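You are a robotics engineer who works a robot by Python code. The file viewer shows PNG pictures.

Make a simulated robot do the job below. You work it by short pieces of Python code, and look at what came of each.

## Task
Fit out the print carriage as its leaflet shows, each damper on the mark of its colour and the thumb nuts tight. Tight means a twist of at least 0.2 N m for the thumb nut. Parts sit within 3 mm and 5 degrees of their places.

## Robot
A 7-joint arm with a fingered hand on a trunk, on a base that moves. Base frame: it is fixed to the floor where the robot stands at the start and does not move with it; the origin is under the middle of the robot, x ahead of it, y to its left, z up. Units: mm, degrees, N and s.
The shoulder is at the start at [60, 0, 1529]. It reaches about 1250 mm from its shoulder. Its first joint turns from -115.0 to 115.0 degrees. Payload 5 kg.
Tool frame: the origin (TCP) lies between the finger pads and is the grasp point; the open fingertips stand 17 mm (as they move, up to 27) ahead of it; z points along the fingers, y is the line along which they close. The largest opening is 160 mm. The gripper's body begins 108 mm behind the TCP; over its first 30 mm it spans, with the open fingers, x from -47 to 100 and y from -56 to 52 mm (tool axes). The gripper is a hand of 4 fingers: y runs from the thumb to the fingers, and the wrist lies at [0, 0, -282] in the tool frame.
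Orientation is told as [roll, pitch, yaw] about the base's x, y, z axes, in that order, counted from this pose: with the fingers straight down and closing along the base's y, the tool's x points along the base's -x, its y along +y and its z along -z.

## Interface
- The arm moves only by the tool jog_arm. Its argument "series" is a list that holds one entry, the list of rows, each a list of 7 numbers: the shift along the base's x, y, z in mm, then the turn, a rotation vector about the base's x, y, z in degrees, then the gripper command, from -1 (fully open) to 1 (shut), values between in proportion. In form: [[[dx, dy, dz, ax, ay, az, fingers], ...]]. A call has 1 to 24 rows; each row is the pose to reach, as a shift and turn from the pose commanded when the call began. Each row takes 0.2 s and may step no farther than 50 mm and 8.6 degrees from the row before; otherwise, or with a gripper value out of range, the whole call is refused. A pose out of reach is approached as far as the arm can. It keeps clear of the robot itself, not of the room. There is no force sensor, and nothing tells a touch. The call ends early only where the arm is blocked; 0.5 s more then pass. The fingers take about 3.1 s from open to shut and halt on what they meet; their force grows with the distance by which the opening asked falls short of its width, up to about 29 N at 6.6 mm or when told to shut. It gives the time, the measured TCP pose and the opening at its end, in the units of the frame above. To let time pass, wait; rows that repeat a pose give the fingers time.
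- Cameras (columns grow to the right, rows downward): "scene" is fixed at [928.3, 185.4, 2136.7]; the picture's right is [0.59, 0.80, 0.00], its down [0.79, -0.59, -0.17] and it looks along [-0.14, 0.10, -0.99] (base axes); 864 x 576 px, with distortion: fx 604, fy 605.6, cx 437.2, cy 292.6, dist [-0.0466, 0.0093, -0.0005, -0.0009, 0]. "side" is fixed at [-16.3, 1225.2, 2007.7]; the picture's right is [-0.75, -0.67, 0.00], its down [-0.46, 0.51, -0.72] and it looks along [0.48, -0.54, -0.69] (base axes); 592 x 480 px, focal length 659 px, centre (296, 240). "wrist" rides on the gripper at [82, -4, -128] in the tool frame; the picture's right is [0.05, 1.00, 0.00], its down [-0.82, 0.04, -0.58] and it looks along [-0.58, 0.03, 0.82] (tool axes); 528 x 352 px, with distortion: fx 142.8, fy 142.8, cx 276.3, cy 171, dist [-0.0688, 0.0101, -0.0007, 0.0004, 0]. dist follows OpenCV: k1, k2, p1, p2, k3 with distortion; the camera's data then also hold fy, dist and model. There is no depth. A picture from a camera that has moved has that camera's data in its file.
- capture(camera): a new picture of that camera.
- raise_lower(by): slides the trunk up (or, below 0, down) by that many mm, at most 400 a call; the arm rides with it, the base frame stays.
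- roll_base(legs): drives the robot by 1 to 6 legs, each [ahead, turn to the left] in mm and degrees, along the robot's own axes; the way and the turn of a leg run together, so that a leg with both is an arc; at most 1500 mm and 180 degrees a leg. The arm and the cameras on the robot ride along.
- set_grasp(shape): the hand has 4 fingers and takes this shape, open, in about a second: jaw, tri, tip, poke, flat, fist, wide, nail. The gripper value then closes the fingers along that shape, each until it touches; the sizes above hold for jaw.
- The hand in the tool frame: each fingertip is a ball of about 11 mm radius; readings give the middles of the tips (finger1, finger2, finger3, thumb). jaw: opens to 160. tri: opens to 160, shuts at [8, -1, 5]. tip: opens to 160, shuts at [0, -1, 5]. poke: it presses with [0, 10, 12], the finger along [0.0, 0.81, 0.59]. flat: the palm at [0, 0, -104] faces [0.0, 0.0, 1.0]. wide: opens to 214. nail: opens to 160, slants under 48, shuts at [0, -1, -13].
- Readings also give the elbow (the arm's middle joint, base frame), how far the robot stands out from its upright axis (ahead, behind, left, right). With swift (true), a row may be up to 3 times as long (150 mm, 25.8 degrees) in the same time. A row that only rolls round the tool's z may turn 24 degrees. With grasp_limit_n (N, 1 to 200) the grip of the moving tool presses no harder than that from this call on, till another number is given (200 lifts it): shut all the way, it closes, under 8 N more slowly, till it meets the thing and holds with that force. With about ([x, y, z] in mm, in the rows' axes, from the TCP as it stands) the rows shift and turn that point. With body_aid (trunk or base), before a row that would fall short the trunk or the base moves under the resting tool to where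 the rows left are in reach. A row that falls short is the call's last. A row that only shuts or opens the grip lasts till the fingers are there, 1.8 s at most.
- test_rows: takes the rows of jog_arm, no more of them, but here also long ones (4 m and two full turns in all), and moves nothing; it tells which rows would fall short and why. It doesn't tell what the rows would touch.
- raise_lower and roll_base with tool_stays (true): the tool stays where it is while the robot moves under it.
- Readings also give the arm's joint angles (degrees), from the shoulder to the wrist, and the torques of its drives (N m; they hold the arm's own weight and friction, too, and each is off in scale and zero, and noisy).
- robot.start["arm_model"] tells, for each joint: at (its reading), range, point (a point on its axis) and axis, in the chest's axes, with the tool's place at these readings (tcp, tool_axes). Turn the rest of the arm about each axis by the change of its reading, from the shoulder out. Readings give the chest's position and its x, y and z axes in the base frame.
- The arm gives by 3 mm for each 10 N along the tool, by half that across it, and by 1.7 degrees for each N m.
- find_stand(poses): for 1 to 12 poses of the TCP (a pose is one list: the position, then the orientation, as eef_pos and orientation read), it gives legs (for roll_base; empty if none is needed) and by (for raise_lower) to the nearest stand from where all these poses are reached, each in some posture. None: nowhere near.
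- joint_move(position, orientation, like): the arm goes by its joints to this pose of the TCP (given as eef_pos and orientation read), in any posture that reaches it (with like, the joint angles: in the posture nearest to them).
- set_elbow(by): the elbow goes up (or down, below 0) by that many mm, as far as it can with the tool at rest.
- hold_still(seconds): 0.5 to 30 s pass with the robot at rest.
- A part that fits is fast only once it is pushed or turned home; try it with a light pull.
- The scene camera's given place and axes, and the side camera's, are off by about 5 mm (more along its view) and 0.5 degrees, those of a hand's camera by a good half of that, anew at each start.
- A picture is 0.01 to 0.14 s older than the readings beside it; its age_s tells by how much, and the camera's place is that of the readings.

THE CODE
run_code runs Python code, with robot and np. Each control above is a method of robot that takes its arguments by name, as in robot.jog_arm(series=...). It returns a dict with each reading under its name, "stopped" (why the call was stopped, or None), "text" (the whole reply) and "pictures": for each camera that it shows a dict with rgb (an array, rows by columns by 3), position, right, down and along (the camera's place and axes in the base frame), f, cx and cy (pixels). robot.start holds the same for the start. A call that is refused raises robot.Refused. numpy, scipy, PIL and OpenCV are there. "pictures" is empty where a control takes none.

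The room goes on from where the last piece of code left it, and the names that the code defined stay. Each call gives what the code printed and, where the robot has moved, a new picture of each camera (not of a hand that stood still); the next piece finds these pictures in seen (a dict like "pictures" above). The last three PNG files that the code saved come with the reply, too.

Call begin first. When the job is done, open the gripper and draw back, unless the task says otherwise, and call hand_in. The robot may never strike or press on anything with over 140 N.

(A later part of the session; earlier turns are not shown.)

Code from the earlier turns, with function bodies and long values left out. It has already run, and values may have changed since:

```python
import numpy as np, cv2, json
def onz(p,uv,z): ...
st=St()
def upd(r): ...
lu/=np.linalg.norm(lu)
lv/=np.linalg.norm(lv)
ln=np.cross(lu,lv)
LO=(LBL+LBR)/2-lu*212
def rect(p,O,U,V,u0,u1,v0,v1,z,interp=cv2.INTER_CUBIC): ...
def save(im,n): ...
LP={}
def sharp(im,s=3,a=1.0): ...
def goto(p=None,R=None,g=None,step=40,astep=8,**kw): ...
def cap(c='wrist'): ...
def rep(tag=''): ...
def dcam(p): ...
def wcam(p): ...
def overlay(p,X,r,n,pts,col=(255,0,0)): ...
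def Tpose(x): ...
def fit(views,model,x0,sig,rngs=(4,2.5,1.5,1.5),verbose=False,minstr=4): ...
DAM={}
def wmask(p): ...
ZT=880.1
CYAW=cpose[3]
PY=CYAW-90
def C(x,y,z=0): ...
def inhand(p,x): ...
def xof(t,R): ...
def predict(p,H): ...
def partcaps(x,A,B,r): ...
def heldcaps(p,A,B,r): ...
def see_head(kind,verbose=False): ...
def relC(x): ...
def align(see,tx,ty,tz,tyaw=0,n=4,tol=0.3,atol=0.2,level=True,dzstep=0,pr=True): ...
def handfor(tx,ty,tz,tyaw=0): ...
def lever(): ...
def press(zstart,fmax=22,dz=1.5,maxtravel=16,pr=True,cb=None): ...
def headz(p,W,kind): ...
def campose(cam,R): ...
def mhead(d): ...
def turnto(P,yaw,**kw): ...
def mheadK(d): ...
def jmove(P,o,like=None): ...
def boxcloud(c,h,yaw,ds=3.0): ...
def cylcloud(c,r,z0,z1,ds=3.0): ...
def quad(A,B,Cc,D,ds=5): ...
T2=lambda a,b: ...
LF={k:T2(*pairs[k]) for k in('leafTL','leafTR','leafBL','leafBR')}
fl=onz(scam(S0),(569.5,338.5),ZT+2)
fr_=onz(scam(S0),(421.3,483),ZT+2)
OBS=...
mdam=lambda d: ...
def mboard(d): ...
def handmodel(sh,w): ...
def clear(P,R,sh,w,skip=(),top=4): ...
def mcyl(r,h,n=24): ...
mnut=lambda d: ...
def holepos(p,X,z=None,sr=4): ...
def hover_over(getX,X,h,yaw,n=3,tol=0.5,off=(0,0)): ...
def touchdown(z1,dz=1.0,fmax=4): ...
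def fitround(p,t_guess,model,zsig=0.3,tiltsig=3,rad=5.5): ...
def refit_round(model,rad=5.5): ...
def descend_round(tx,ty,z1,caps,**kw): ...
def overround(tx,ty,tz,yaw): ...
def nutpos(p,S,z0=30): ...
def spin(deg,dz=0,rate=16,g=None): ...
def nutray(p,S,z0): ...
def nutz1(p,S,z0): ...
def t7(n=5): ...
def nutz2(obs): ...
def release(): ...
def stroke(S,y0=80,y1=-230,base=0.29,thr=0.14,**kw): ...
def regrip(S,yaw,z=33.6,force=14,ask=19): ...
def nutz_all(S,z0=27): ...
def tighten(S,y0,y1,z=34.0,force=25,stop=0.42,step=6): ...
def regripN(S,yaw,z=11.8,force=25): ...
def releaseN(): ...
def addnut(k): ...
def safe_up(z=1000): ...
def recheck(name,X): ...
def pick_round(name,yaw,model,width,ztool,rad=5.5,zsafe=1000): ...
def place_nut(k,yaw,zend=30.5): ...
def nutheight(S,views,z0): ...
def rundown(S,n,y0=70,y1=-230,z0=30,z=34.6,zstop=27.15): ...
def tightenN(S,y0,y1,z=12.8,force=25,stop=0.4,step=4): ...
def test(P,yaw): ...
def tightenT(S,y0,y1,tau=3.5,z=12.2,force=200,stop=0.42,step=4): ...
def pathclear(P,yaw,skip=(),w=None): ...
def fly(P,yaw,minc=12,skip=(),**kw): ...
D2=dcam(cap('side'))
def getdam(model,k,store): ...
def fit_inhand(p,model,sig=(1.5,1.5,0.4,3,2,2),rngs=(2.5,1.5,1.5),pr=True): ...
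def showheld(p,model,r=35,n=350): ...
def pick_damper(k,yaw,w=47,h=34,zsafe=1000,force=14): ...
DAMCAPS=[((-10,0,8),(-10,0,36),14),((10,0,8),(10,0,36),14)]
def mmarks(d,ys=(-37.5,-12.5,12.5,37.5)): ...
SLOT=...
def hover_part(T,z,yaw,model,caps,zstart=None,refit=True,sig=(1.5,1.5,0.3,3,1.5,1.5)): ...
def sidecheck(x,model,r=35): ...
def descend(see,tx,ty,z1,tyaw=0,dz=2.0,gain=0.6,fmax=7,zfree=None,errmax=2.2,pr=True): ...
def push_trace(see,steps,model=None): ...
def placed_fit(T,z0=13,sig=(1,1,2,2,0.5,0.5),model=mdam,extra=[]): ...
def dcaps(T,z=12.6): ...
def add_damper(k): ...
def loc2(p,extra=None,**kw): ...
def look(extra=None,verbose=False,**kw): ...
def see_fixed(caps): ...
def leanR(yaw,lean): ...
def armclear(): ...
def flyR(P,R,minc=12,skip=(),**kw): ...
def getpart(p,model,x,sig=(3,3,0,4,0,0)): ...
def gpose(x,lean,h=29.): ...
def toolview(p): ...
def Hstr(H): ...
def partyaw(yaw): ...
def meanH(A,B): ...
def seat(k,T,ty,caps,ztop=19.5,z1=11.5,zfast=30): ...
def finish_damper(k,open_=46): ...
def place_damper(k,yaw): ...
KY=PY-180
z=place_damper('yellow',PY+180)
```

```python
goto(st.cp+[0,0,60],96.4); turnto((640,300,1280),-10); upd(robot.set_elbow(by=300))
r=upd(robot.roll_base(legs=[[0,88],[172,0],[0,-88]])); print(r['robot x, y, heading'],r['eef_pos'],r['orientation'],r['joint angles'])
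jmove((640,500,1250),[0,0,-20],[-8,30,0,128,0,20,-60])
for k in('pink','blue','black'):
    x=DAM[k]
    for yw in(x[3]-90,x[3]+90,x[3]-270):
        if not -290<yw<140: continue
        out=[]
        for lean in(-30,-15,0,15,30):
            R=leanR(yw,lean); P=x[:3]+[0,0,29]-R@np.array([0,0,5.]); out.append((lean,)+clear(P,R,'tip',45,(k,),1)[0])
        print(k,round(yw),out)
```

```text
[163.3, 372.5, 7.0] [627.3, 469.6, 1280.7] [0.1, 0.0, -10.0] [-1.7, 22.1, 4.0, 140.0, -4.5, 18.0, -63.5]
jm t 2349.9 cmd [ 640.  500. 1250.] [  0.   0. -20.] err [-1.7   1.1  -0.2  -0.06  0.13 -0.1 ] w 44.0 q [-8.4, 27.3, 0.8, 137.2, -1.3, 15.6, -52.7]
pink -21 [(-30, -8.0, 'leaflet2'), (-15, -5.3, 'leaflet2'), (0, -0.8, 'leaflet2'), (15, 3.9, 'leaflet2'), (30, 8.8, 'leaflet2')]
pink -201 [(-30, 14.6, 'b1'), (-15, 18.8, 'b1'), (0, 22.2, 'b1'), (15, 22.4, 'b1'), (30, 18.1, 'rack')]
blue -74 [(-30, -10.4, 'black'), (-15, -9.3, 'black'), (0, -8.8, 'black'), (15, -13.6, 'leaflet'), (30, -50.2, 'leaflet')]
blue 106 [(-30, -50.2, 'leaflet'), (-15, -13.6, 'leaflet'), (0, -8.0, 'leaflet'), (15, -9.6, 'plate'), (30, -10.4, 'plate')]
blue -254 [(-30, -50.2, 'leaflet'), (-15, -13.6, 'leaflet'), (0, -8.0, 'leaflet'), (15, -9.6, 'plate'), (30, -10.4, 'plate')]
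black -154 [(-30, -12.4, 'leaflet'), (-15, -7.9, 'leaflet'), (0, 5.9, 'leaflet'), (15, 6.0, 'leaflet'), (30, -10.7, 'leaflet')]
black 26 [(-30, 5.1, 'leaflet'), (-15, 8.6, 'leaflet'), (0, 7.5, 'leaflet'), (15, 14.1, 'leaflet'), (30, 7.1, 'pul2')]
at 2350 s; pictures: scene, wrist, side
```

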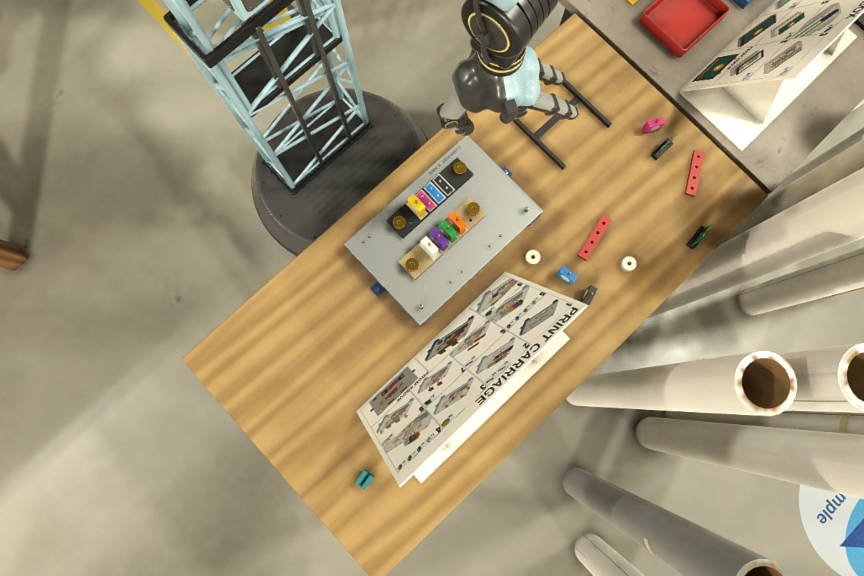

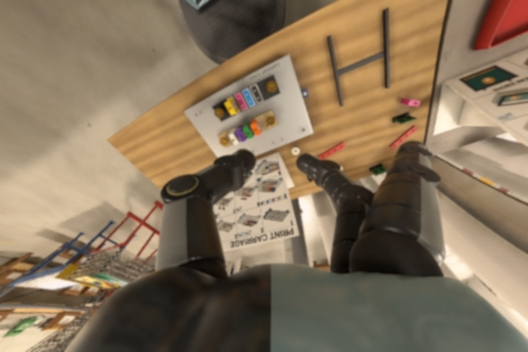

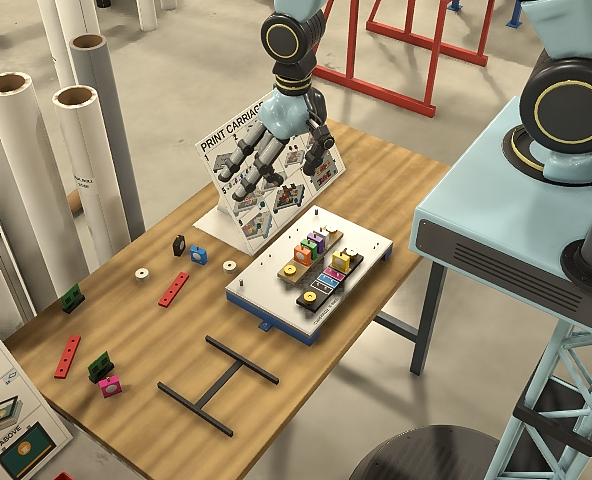

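```python
A_=LF['leafTL']+(LF['leafTR']-LF['leafTL'])*0.12; B_=LF['leafTL']+(LF['leafTR']-LF['leafTL'])*0.88
OBS['leaflet']=np.vstack([quad(LF['leafBL'],LF['leafBR'],LF['leafTR'],LF['leafTL']),quad(LF['leafBL'],LF['leafBR'],fr_,fl),quad(A_,B_,fl+(fr_-fl)*0.88,fl+(fr_-fl)*0.12)])
print('strut foot',onz(D2,(218,208),ZT+2))
fly((660,720,1060),-140); fly((735,880,1020),-201)
pick_damper('pink',-201,zsafe=1020); rep()
```

```text
strut foot [1000.5   390.29  882.1 ]
clear [(22.4, 'b1'), (33.7, 'rack'), (67.1, 'leaflet2')]
seen [-0.14 -0.72  0.   -0.08] [(70, 0.18)]
hover [748.78 913.95 880.1 ] left [0.37 0.26 0.17] sd [0.38 0.54 0.88]
hover [748.52 914.06 880.1 ] left [ 0.36 -0.43  0.49] sd [0.29 0.46 0.78]
before [ -0.5    0.25 -33.51 -89.94  -0.01  -0.03]
in hand [ -0.5   -0.18 -33.52 -89.67   0.03   0.  ] [(52, 0.16)] sd [0.26 0.32 0.2  1.04 0.41 0.48] w 31.8
in hand [ -0.5   -0.15 -33.58 -89.48   0.04   0.01] [(53, 0.21)] sd [0.36 0.41 0.39 1.05 0.72 1.06] w 31.8
[[29.2, 95.2, 3.9], [-0.2, 24.3, 6.4], [-29.7, 95.2, 4.0], [0.5, -28.4, 4.3]]
 t 2368.0 cmd [747.63 913.92 994.18] [  0.     0.   158.93] err [ 0.67  0.68 -0.28  0.    0.   -0.13] w 31.8 q [-46.6, 72.4, -12.1, 79.8, 23.4, 30.2, 140.4]
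at 2368 s; pictures: scene, wrist, side, a.png
```

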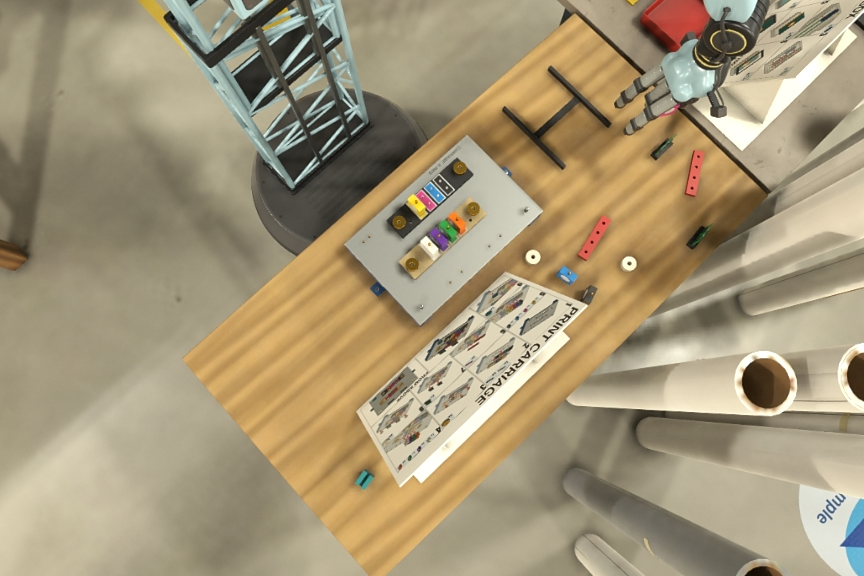

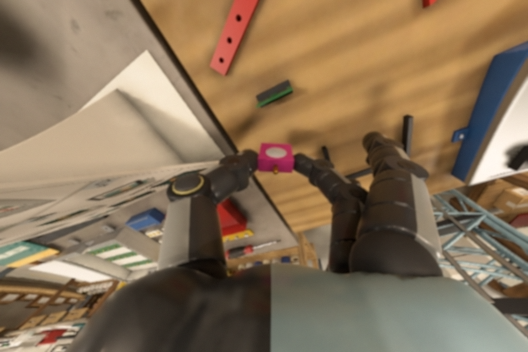

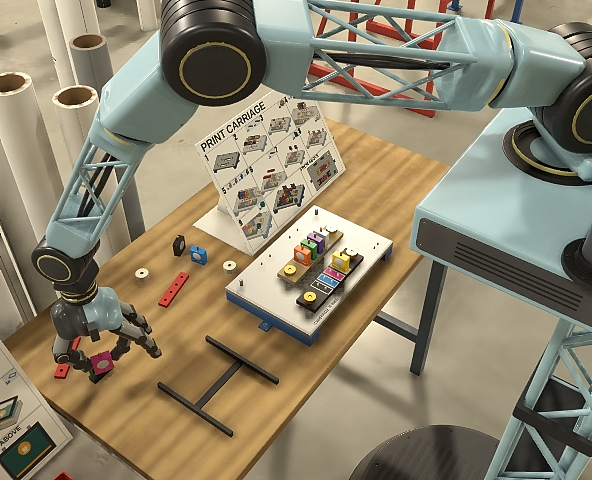

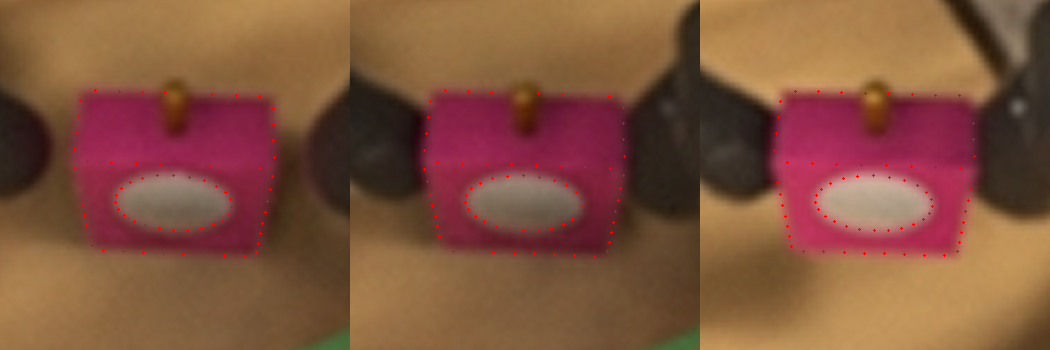

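```python
fly((690,760,1030),-201); fly((610,500,1050),-240)
z=place_damper('pink',KY); rep(); assert z<14.5
finish_damper('pink',43)
goto(st.cp+[0,0,25],KY); st.yaw=KY; fly((640,560,1050),-150); fly((800,680,1030),-30); fly((940,640,1010),26); upd(robot.set_elbow(by=300)); print(armclear(),pathclear((954,561,1000),26))
pick_damper('black',26,w=46,zsafe=1000); rep(); print(armclear())
```

```text
loc [ 1.19  0.01  0.34  0.17  0.3  -0.14] sd [0.24 0.19 0.22] edges 84 0.06 pts 5 0.09 | read [-0.02 -0.4   0.04]
hover [-65.08   7.92  61.08  -0.38   0.2    0.28]
multi [-64.54   7.39  61.07  -0.63  -0.58  -0.8 ] [(56, 0.19), (52, 0.23), (20, 0.34)]
H lift [ -0.5   -0.15 -33.58 -89.48   0.04   0.01] H multi [ -1.02  -0.69 -33.59 -89.73  -0.74  -1.07]
(0.3 -0.2 z21.9 F0 e0.0) (-0.3 0.4 z19.7 F-1 e-1.3) (-0.4 0.4 z19.6 F2 e-0.3) (0.1 0.4 z18.3 F1 e-0.6) (0.7 -1.0 z17.4 F1 e-0.6) (0.3 -0.3 z16.4 F2 e-0.5) (0.4 -0.2 z16.1 F4 e0.1) (0.3 0.1 z14.3 F1 e-0.7) (1.1 -0.5 z14.5 F3 e0.6) (0.5 -0.1 z13.2 F4 e0.3) (0.4 -0.1 z13.0 F8 e1.1) contact
stop at [-64.78   8.23  13.03  -0.    -0.55  -0.51]
 t 2386.0 cmd [597.66 406.99 963.39] [-0.01  0.04 95.81] err [0.24 0.81 2.61 0.04 0.02 0.19] w 32.4 q [14.3, 67.9, 10.3, 131.2, 27.9, -21.1, 144.1]
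[(162, 'leaflet'), (174, 'tubes')] (28.8, 'leaflet')
clear [(24.7, 'pul2'), (27.3, 'stripa'), (30.2, 'blue')]
seen [ 0.67 -0.18  0.    0.51] [(72, 0.25)]
hover [954.71 561.19 880.1 ] left [-0.35  0.21  0.19] sd [0.3  0.43 0.98]
hover [954.11 561.36 880.1 ] left [0.26 0.01 0.29] sd [0.21 0.48 0.94]
before [  0.24  -0.07 -33.71 -89.29  -0.01   0.07]
in hand [  0.75   0.83 -33.71 -89.5   -0.08  -0.03] [(54, 0.29)] sd [0.3  0.28 0.2  1.13 0.45 0.46] w 31.6
in hand [  1.28   0.57 -33.78 -90.06   0.44  -0.46] [(54, 0.29)] sd [0.37 0.42 0.39 1.12 0.75 1.04] w 31.1
[[29.8, 95.5, 5.3], [0.1, 26.3, 5.8], [-29.6, 95.5, 5.3], [0.1, -26.8, 3.9]]
 t 2414.5 cmd [954.04 560.23 994.09] [ 0.    0.   26.21] err [ 0.66 -0.03  0.41  0.09  0.04 -0.31] w 31.1 q [-1.3, 72.1, 8.6, 78.8, -16.1, 30.4, -91.1]
[(97, 'leaflet'), (155, 'tubes')]
at 2415 s; pictures: scene, wrist, side, a.png
```

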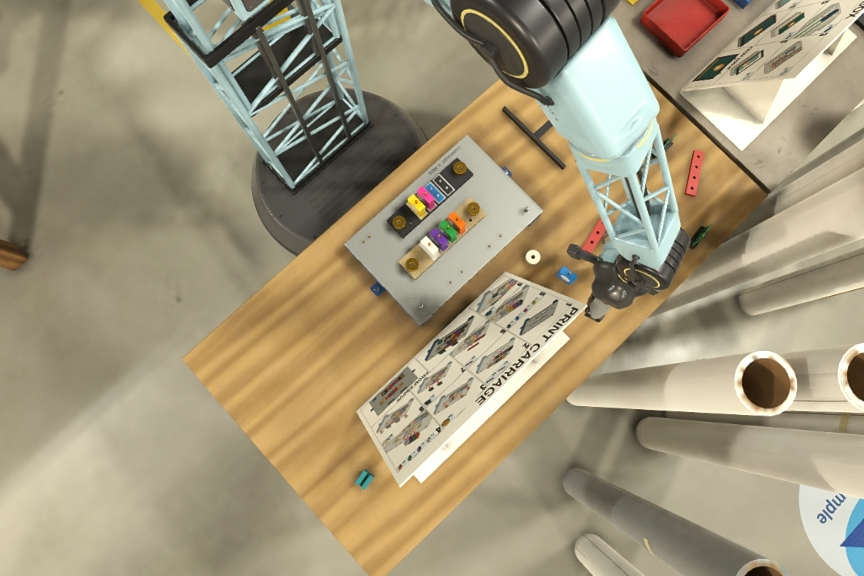

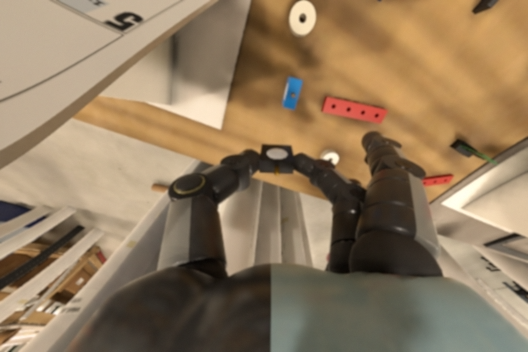

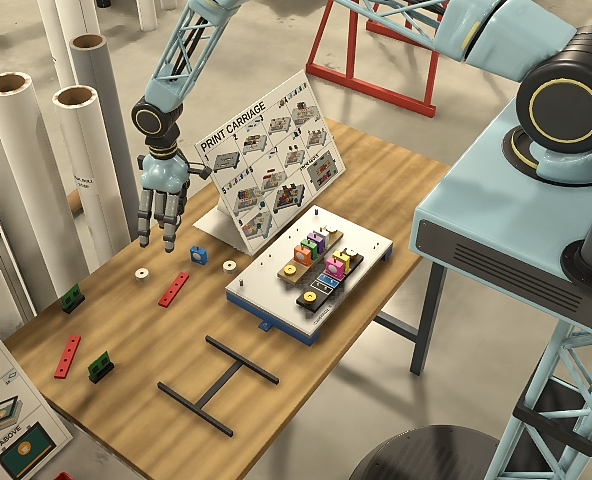

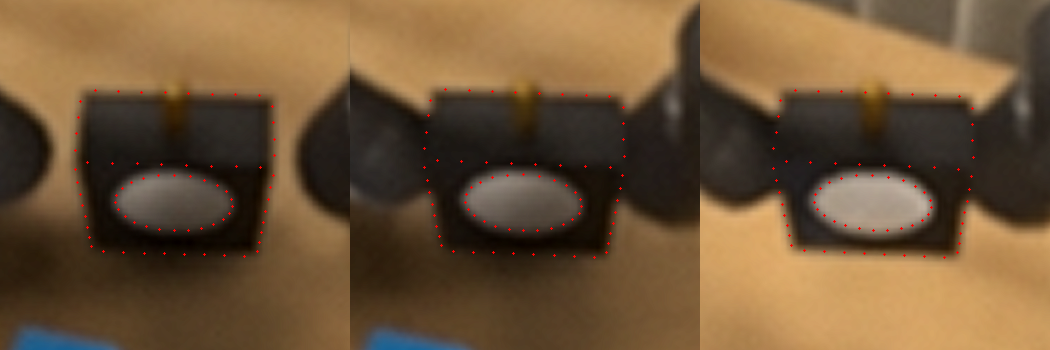

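```python
import inspect
print(SLOT, KY, PY)
print(fly((940,650,1020),26)); print(fly((750,660,1040),26))
print(pathclear(C(*SLOT['black'],125),96.4))
print(robot.test_rows(series=[[list(C(*SLOT['black'],60)-st.cp)+[0,0,96.4-26,st.g]]])['text'][:600])
rep()
```

```text
{'orange': array([16. , 18.2]), 'green': array([16. , -6.8]), 'purple': array([ 16. , -31.8]), 'white': array([ 16. , -56.8]), 'black': array([-65.2,  58.3]), 'blue': array([-65.2,  33.3]), 'pink': array([-65.2,   8.3]), 'yellow': array([-65.2, -16.7])} -263.60261662627704 -83.60261662627703
(41.0, 'leaflet')
(105.7, 'blue')
(68.6, 'd_pink')
every row is in reach
fingertips at the last pose, as now bent (base frame): [[503.0, 416.0, 974.0], [568.0, 454.0, 973.0], [496.0, 476.0, 974.0], [621.0, 460.0, 975.0]]
 t 2417.1 cmd [ 750.  660. 1040.] [ 0.  0. 26.] err [-0.2   1.    1.9   0.09  0.04 -0.1 ] w 31.1 q [-18.2, 59.0, 3.6, 108.3, -13.5, 13.1, -75.8]
at 2417 s; pictures: scene, wrist, side
```

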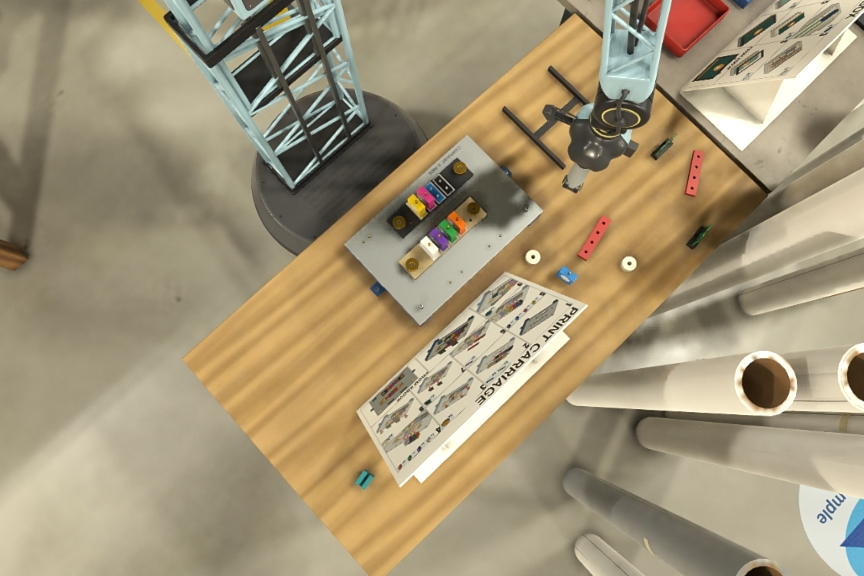

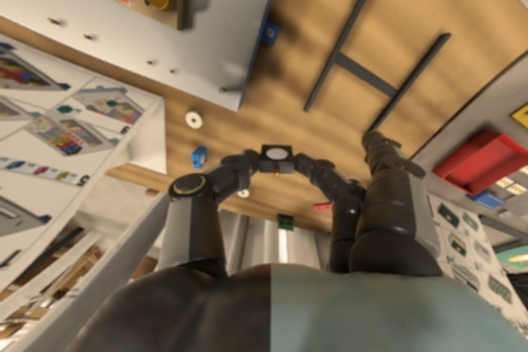

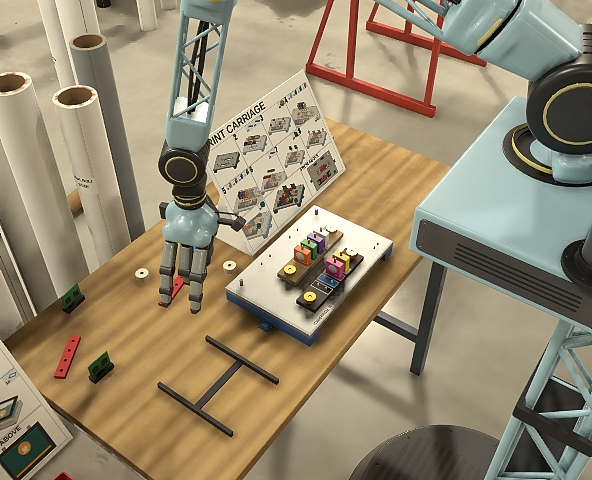

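```python
z=place_damper('black',PY+180); print(z); rep()
```

```text
loc [ 0.74 -0.23  0.05  0.06  0.18 -0.12] sd [0.24 0.26 0.24] edges 73 0.1 pts 5 0.09 | read [ 0.35 -1.96  0.29]
hover [-65.59  58.17  61.15  -0.04   0.08   0.17]
multi [-65.09  56.67  60.94   0.62  -2.57  -1.03] [(56, 0.18), (62, 0.17), (25, 0.59)]
H lift [  1.28   0.57 -33.78 -90.06   0.44  -0.46] H multi [ -0.22   0.07 -33.99 -89.43  -2.21  -1.67]
(-0.3 -0.3 z21.5 F0 e0.0) (0.7 0.6 z19.5 F-1 e-0.9) (0.2 0.1 z18.5 F-1 e-1.0) (-0.1 0.2 z17.6 F4 e-0.9) (0.1 0.0 z17.6 F0 e0.1) (0.0 -0.4 z16.0 F2 e-0.5) (0.2 0.1 z14.9 F1 e-0.5) (0.0 -0.2 z13.7 F3 e-0.7) (-0.2 -0.2 z13.0 F5 e-0.4) (0.4 -0.5 z12.7 F5 e0.2) (0.4 -0.5 z12.4 F8 e0.9) (0.4 -0.6 z12.1 F10 e1.5) contact
stop at [-64.83  57.71  12.06  -0.04  -2.06  -0.95]
12.064138915060084
 t 2435.1 cmd [592.37 456.07 962.26] [ 0.46  0.44 95.89] err [ 0.93  0.03  2.04 -0.13 -0.28 -0.19] w 31.0 q [-13.8, 67.2, -7.9, 131.0, -21.4, -18.9, -148.0]
at 2435 s; pictures: scene, wrist, side, a.png
```

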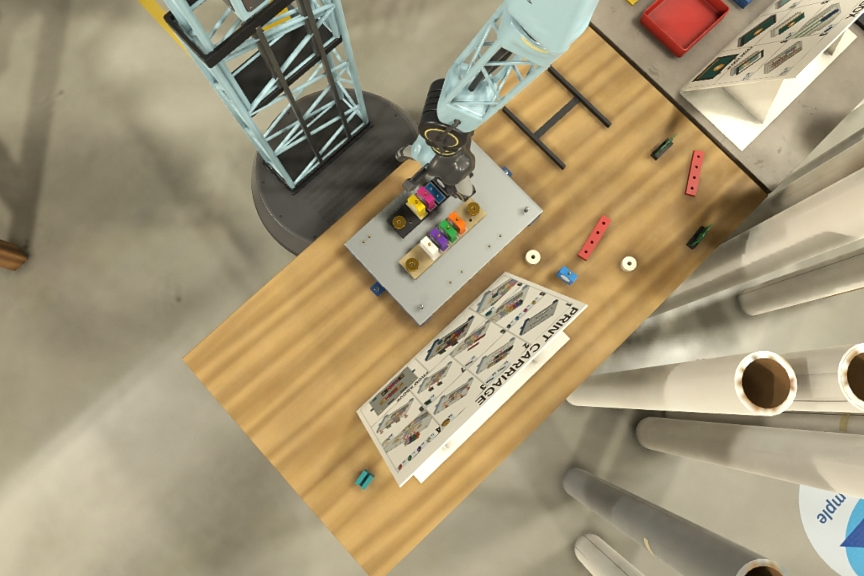

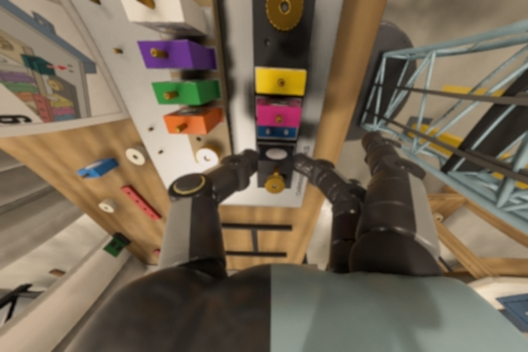

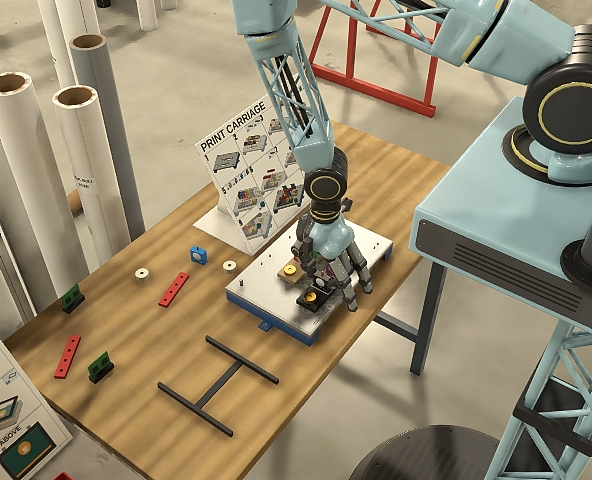

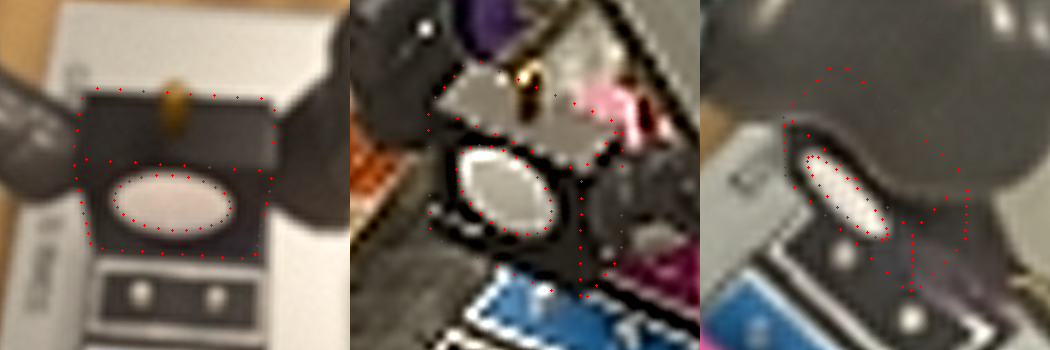

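```python
finish_damper('black',43); yaw=PY+180; goto(st.cp+[0,0,25],yaw); st.yaw=yaw
p=look(); 
x=DAM['blue']; print(x)
for yw in (-74,106):
    print(yw, clear(x[:3]+[0,0,34],yw,'tip',46,('blue',),4), clear(np.r_[x[:2],1000],yw,'tip',46,('blue',),4))
```

```text
[894.6  551.51 880.1   15.55   0.     0.  ]
-74 [(20.5, 'pul1'), (26.3, 'leaflet'), (53.8, 'stripa'), (61.8, 'plate')] [(37.8, 'leaflet'), (93.7, 'pul1'), (108.9, 'plate'), (111.5, 'stripa')]
106 [(-7.4, 'leaflet'), (-2.7, 'plate'), (19.0, 'pul1'), (20.9, 'studPL')] [(6.0, 'leaflet'), (70.2, 'studPL'), (81.0, 'bpins'), (82.8, 'plate')]
at 2441 s; pictures: scene, wrist, side
```

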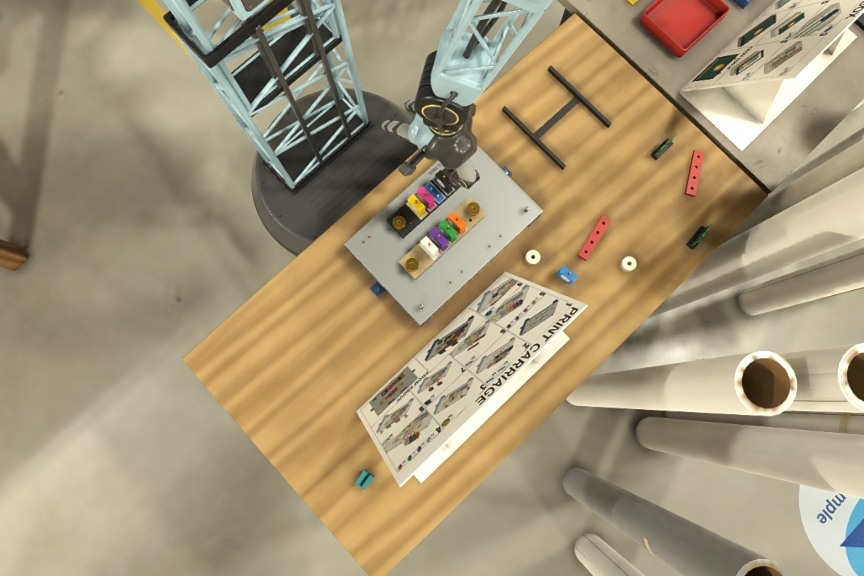

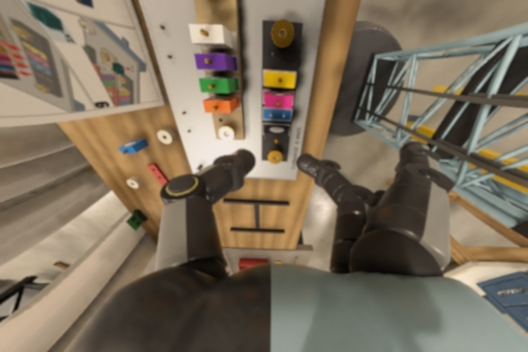

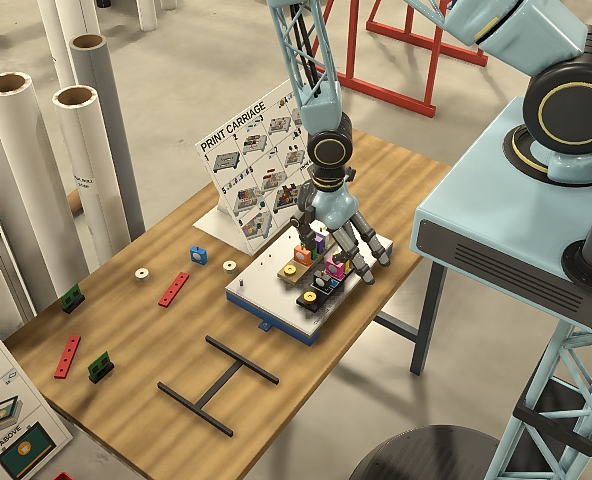

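```python
print(fly((680,620,1060),60)); print(fly((720,680,1060),-74)); print(fly((885,650,1020),-74)); upd(robot.set_elbow(by=300))
pick_damper('blue',-74,w=46,zsafe=1000); print(Hstr(st.H)); rep()
```

```text
(53.9, 'd_black')
(111.4, 'studPL')
(112.9, 'pul2')
clear [(20.5, 'pul1'), (26.3, 'leaflet'), (53.8, 'stripa')]
seen [-0.13  0.23  0.    0.36] [(71, 0.19)]
hover [894.51 551.75 880.1 ] left [ 0.11  0.91 -0.2 ] sd [0.1  0.15 0.17]
hover [894.5  551.69 880.1 ] left [ 0.62 -0.14  0.53] sd [0.06 0.09 0.17]
before [  0.53   0.7  -33.47  90.11  -0.39  -0.25]
in hand [  0.75  -0.55 -33.48  90.02  -0.35  -0.21] [(54, 0.14)] sd [0.24 0.27 0.2  0.94 0.39 0.46] w 33.2
in hand [  0.88  -0.76 -33.56  89.59  -0.89   0.21] [(54, 0.2)] sd [0.34 0.42 0.38 1.   0.67 1.06] w 33.0
[[30.3, 95.7, 4.7], [-0.1, 24.9, 6.7], [-29.8, 94.7, 3.1], [0.0, -28.7, 4.1]]
[  0.88  -0.76 -33.56  89.59  -0.89   0.21]
 t 2463.1 cmd [893.02 551.77 994.59] [  0.     0.   -74.09] err [-0.02  1.13 -0.09  0.07  0.12  0.19] w 33.0 q [-8.7, 67.7, -1.8, 90.5, 4.7, 21.9, -5.6]
at 2463 s; pictures: scene, wrist, side, a.png
```

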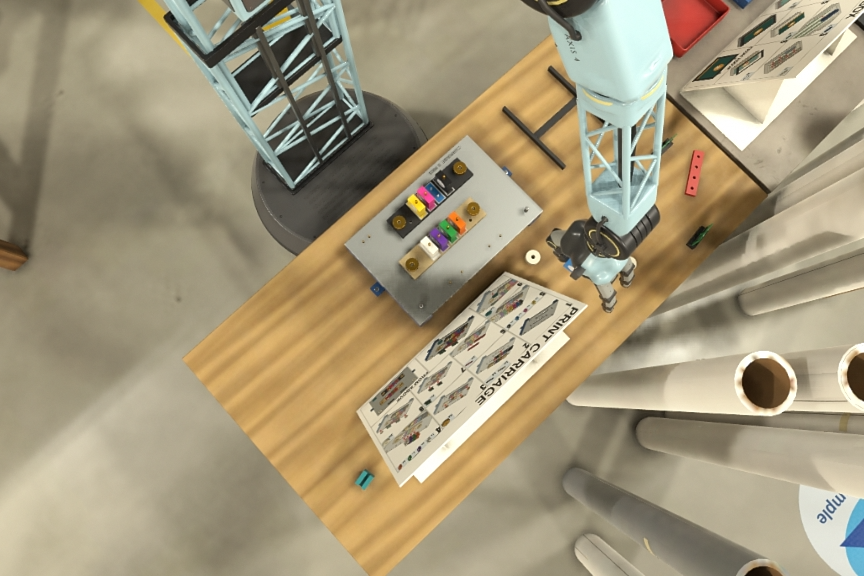

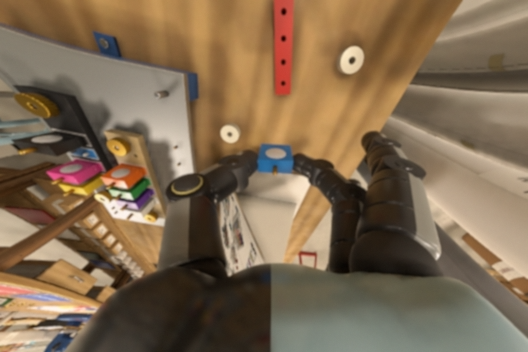

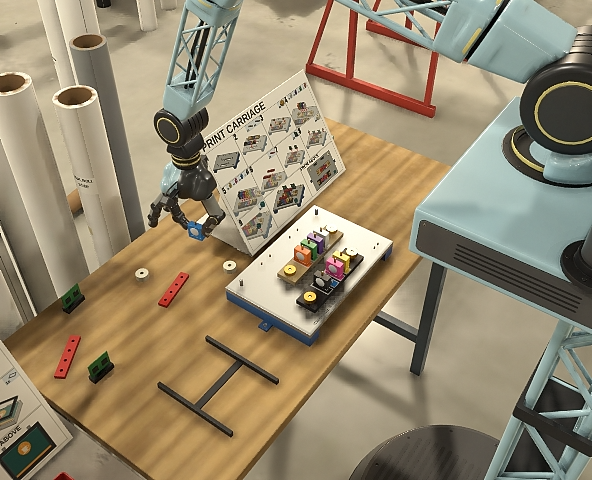

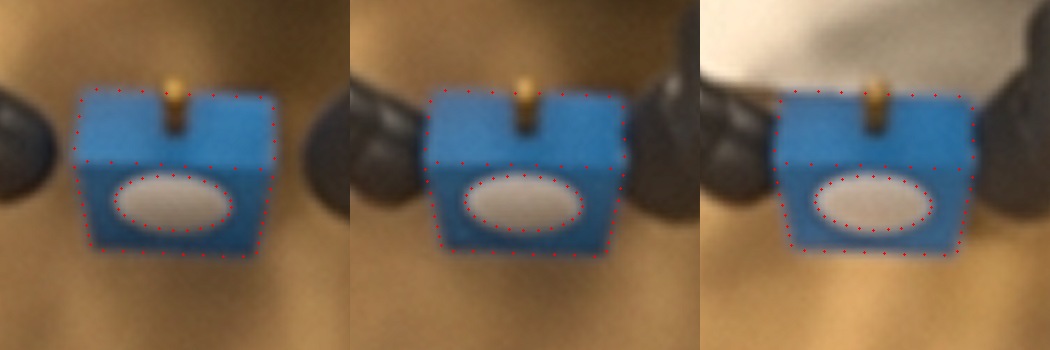

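```python
print(fly((885,650,1025),-74)); print(fly((720,680,1060),-74)); print(fly((680,620,1060),60))
z=place_damper('blue',PY+180); print(z); rep()
```

```text
(50.9, 'leaflet')
(122.1, 'plate')
(113.4, 'studPL')
loc [ 1.9   0.79  0.39  0.24  0.34 -0.06] sd [0.23 0.23 0.23] edges 82 0.1 pts 5 0.05 | read [ 1.84  1.25 -0.52]
hover [-65.3   34.52  60.4  179.79  -0.28  -0.31]
multi [ -65.56   34.13   59.71 -179.8     0.73    1.22] [(56, 0.2), (59, 0.31), (23, 0.43)]
H lift [  0.88  -0.76 -33.56  89.59  -0.89   0.21] H multi [  0.51  -0.51 -34.26  89.98   0.12   1.75]
(0.2 0.2 z20.4 F0 e0.0) (-0.2 -0.5 z20.3 F0 e1.0) (0.2 -0.4 z19.4 F3 e1.0) (0.2 0.3 z18.3 F2 e0.9) (-0.0 -0.2 z17.1 F5 e0.7) (-0.1 -0.1 z16.1 F3 e0.7) (0.2 -0.1 z14.8 F7 e0.4) (0.4 -0.4 z14.2 F3 e0.8) (0.5 -0.4 z13.9 F5 e1.5) (0.7 -0.6 z14.8 F8 e3.5) contact
stop at [ -64.53   32.66   14.81 -179.86    0.43    0.75]
14.81369342605035
 t 2487.3 cmd [594.26 430.93 964.43] [ 0.22  0.89 96.46] err [ 1.34 -0.63  1.97  0.01 -0.22 -0.06] w 31.3 q [-14.4, 67.7, -11.6, 131.4, -28.5, -21.0, -142.8]
at 2487 s; pictures: scene, wrist, side, a.png
```

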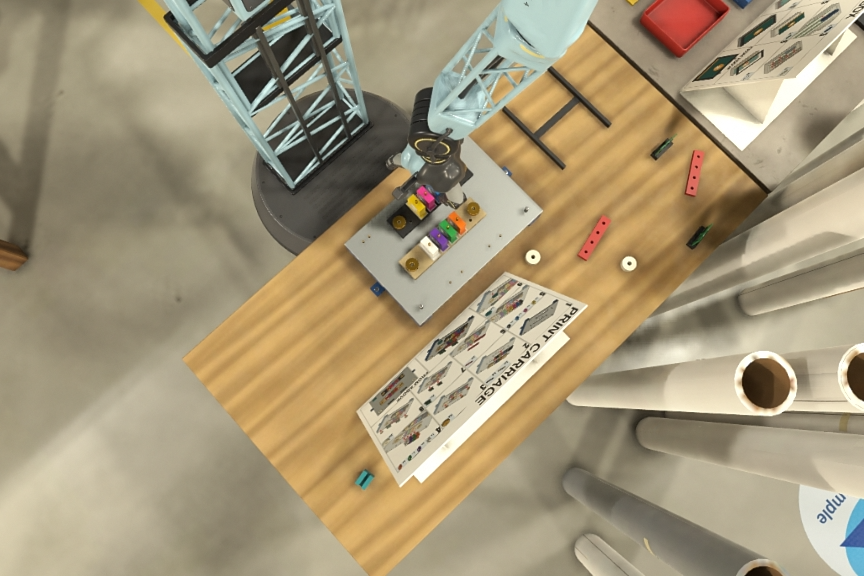

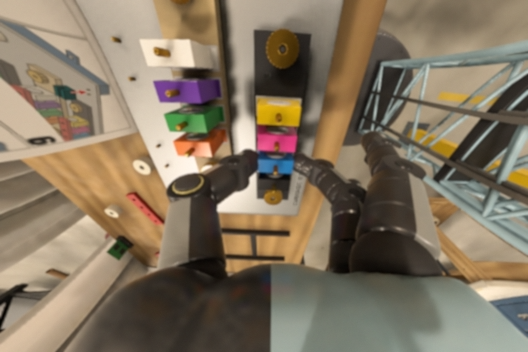

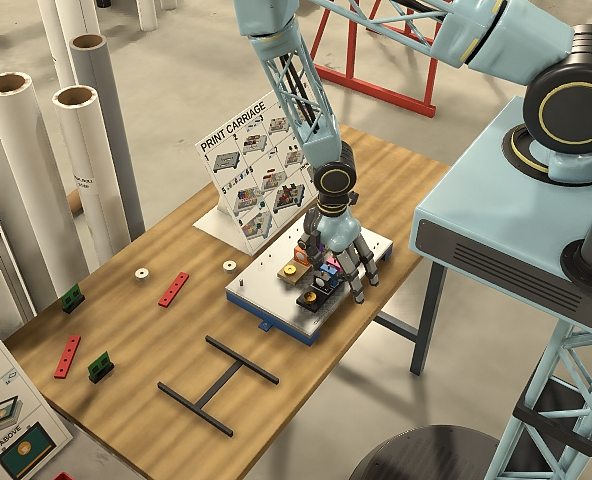

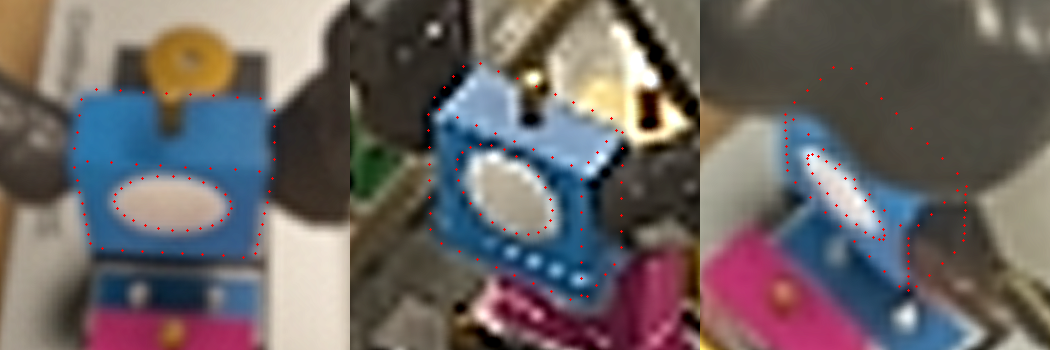

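```python
p=look(sum([heldcaps(st.p,*c) for c in DAMCAPS],[])); print(relC(predict(p,st.H)))
finish_damper('blue',43); yaw=PY+180; goto(st.cp+[0,0,25],yaw); st.yaw=yaw
p=look(verbose=True)
```

```text
[ -64.54   32.66   14.78 -179.87    0.45    0.76]
loc [ 1.96 -1.52  1.03 -0.    0.55  0.19] sd [0.33 0.31 0.27] edges 90 0.07 pts 3 0.06 | read [0.84 0.27 0.57]
at 2493 s; pictures: scene, wrist, side
```

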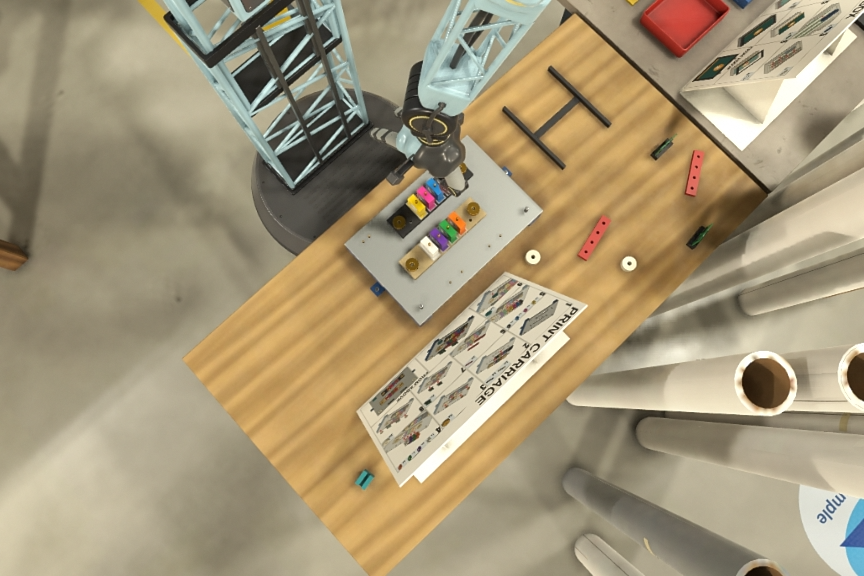

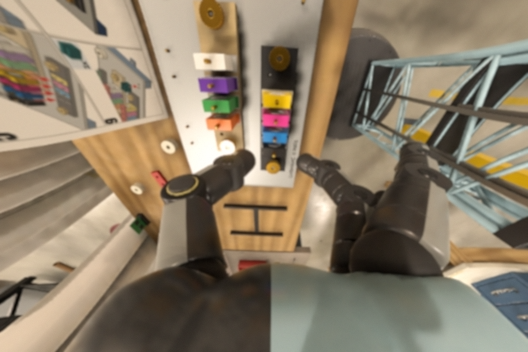

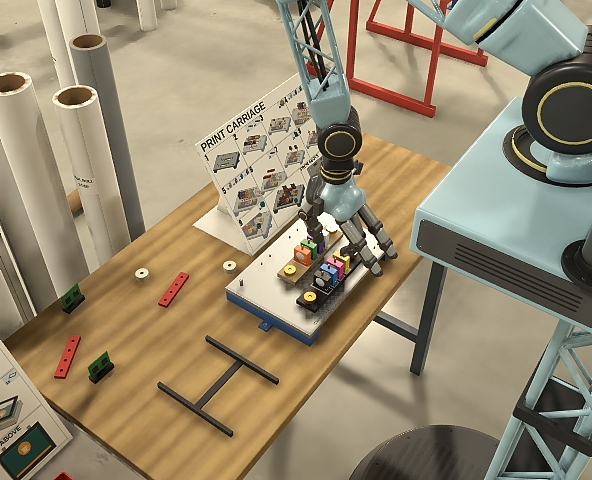

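```python
print(fly(C(-70,25,140),6.4)); upd(robot.set_elbow(by=300))
V=[]
for P in [(-85,20,92),(-125,20,70)]:
    print(fly(C(*P),6.4)); V.append(look(verbose=True))
d=dcam(cap('side'))
for k in ['black','blue','pink','yellow','orange','green','purple','white']:
    x=fit([(wcam(p),wmask(p)) for p in V],mdam,np.r_[C(*SLOT[k],13),CYAW,0,0],(0.4,0.4,2,1,0.5,0.5),rngs=(2,1.5,1.2)); print(k,relC(x),st.fitinfo)
def rowpts(k,z=13):
    E=mdam([]); t,R=Tpose(np.r_[C(*SLOT[k],z),CYAW,0,0]); return E[0]@R.T+t
save(np.hstack([overlay(wcam(p),C(-65,20,35),75,600,np.zeros((0,3))) for p in V]),'a.png')
```

```text
(56.1, 'd_blue')
(19.0, 'd_yellow')
loc [ 2.01  0.76  0.54 -0.03  0.16  0.22] sd [0.6  0.43 0.15] edges 49 0.06 pts 2 0.03 | read [ 0.51  1.91 -0.23]
(20.6, 'd_yellow')
loc [ 2.45  0.16 -0.37 -0.06  0.04  0.3 ] sd [0.7  0.47 0.21] edges 33 0.07 pts 2 0.05 | read [ 1.46  1.06 -0.83]
black [-64.91  57.92  13.86   0.55   0.19   0.24] [(17, 0.48), (16, 0.18)]
blue [-65.03  33.39  14.41  -0.59   0.19   0.19] [(28, 0.28), (27, 0.34)]
pink [-65.08   7.84  15.08   0.6    0.11  -0.01] [(28, 0.2), (28, 0.15)]
yellow [-65.21 -16.95  15.18   0.17   0.12   0.01] [(17, 0.13), (12, 0.1)]
orange [16.05 17.74 13.35  1.04 -0.08  0.29] [(44, 0.25), (44, 0.15)]
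green [16.   -6.75 13.41 -0.27 -0.14  0.2 ] [(28, 0.26), (28, 0.18)]
purple [ 16.07 -31.7   13.36   0.15  -0.13   0.23] [(17, 0.15), (28, 0.23)]
white [ 16.02 -56.89  13.93  -0.73  -0.14  -0.09] [(35, 0.59), (70, 0.37)]
at 2499 s; pictures: scene, wrist, side, a.png
```

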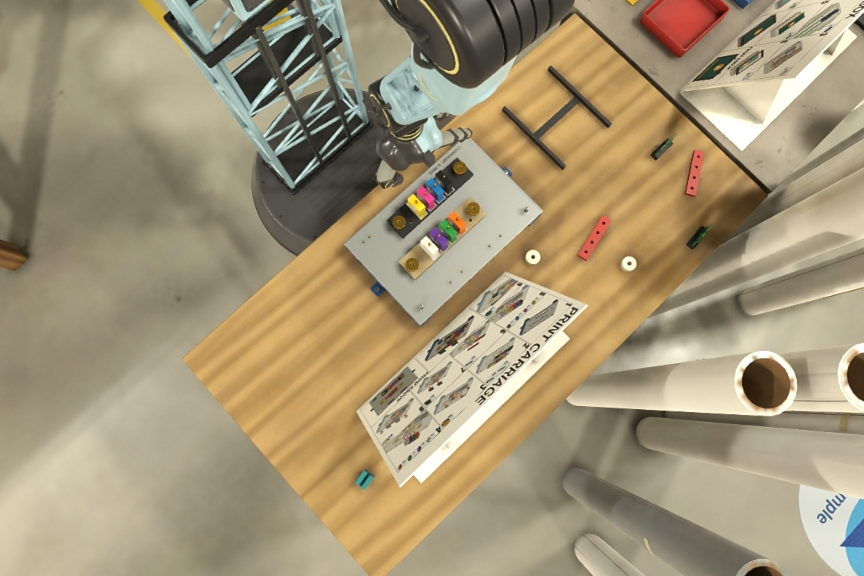

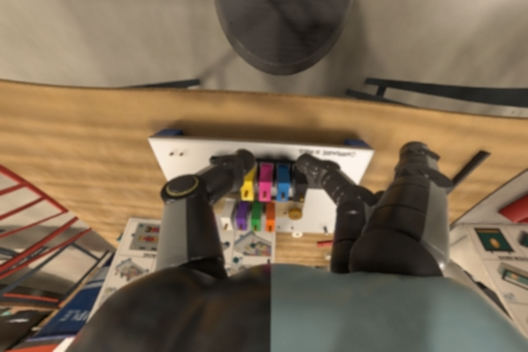

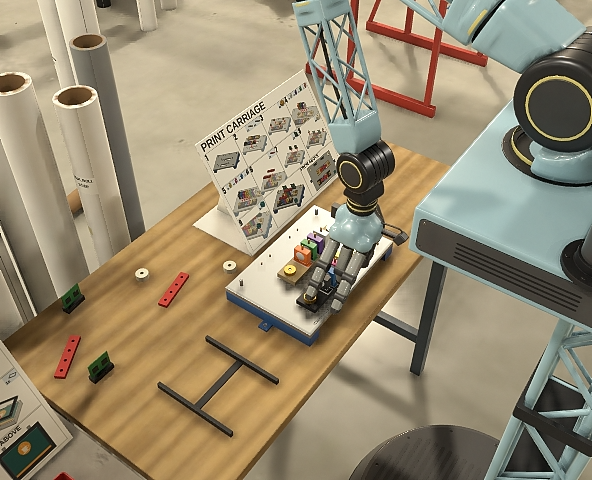

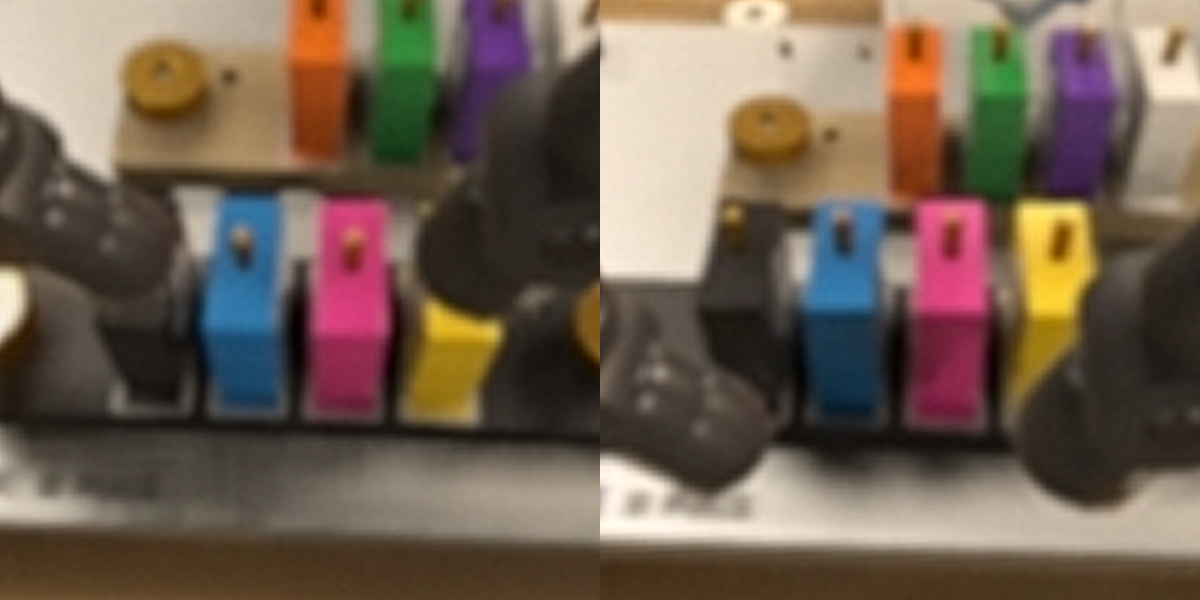

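```python
print(type(LP), len(LP), list(LP.keys()) if isinstance(LP,dict) else '')
print(LO,lu,lv,ln)
print(type(LF), LF if len(str(LF))<800 else '')
for k in (LP if isinstance(LP,dict) else range(len(LP))):
    p=LP[k]
    if isinstance(p,dict): print(k,[a for a in p.keys()][:20], np.round((p['position']-LO)@np.c_[lu,lv,ln]))
```

```text
<class 'dict'> 10 ['5', '6', '7', '8', '4', '3', '2', '9', 'F', 'A']
[809.04 456.68 881.  ] [ 0.12 -0.99  0.  ] [0.49 0.06 0.87] [-0.86 -0.1   0.49]
<class 'dict'> {'leafTL': array([ 959.5,  474.5, 1144.9]), 'leafTR': array([1006.31,   57.73, 1143.24]), 'leafBL': array([811.66, 456.79, 883.43]), 'leafBR': array([859.36,  39.08, 880.39])}
5 ['position', 'right', 'down', 'along', 'f', 'cx', 'cy', 'fy', 'dist', 'model', 'age_s', 'rgb', 'tcp', 'R', 'r'] [ 75. 107. 146.]
6 ['position', 'right', 'down', 'along', 'f', 'cx', 'cy', 'fy', 'dist', 'model', 'age_s', 'rgb', 'tcp', 'R', 'r'] [168. 109. 146.]
7 ['position', 'right', 'down', 'along', 'f', 'cx', 'cy', 'fy', 'dist', 'model', 'age_s', 'rgb', 'tcp', 'R', 'r'] [266. 108. 149.]
8 ['position', 'right', 'down', 'along', 'f', 'cx', 'cy', 'fy', 'dist', 'model', 'age_s', 'rgb', 'tcp', 'R', 'r'] [358. 108. 147.]
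4 ['position', 'right', 'down', 'along', 'f', 'cx', 'cy', 'fy', 'dist', 'model', 'age_s', 'rgb', 'tcp', 'R', 'r'] [359. 199. 147.]
3 ['position', 'right', 'down', 'along', 'f', 'cx', 'cy', 'fy', 'dist', 'model', 'age_s', 'rgb', 'tcp', 'R', 'r'] [267. 200. 144.]
2 ['position', 'right', 'down', 'along', 'f', 'cx', 'cy', 'fy', 'dist', 'model', 'age_s', 'rgb', 'tcp', 'R', 'r'] [167. 198. 149.]
9 ['position', 'right', 'down', 'along', 'f', 'cx', 'cy', 'fy', 'dist', 'model', 'age_s', 'rgb', 'tcp', 'R', 'r'] [ 74.  38. 148.]
F ['position', 'right', 'down', 'along', 'f', 'cx', 'cy', 'fy', 'dist', 'model', 'age_s', 'rgb', 'tcp', 'R', 'r'] [190.  31. 146.]
A ['position', 'right', 'down', 'along', 'f', 'cx', 'cy', 'fy', 'dist', 'model', 'age_s', 'rgb', 'tcp', 'R', 'r'] [336.  28. 147.]
at 2499 s; pictures: none, as the robot has not moved
```

```python
def pan(k,du=0,dv=0,w=60,h=50,z=5):
    p=LP[k]; c=(p['position']-LO)@np.c_[lu,lv,ln]
    return np.clip(sharp(rect(p,LO,lu,lv,c[0]+du-w,c[0]+du+w,c[1]+dv-h,c[1]+dv+h,z),5,0.8),0,255)
save(np.vstack([np.hstack([pan('6',-10,15),pan('7',-10,15)]),np.hstack([pan('8',-5,15),pan('9',-10,10)])]),'a.png')
save(np.hstack([pan('F',0,10,75,50),pan('A',0,15,75,50)]),'b.png')
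```

```text
Traceback (most recent call last):
  File "code108", line 5, in <module>
    save(np.vstack([np.hstack([pan('6',-10,15),pan('7',-10,15)]),np.hstack([pan('8',-5,15),pan('9',-10,10)])]),'a.png')
                    ~~~~~~~~~^^^^^^^^^^^^^^^^^^^^^^^^^^^^^^^^^^^
ValueError: all the input array dimensions except for the concatenation axis must match exactly, but along dimension 0, the array at index 0 has size 501 and the array at index 1 has size 500
at 2499 s; pictures: none, as the robot has not moved
```

```python
_p=pan
def pan2(k,du=0,dv=0,w=60,h=50,z=5): return _p(k,du,dv,w,h,z)[:2*h*z,:2*w*z]
save(np.vstack([np.hstack([pan2('6',-10,15),pan2('7',-10,15)]),np.hstack([pan2('8',-5,15),pan2('9',-10,10)])]),'a.png')
save(np.hstack([pan2('F',0,10,75,50),pan2('A',0,15,75,50)]),'b.png')
```

```text
at 2499 s; pictures: a.png, b.png
```

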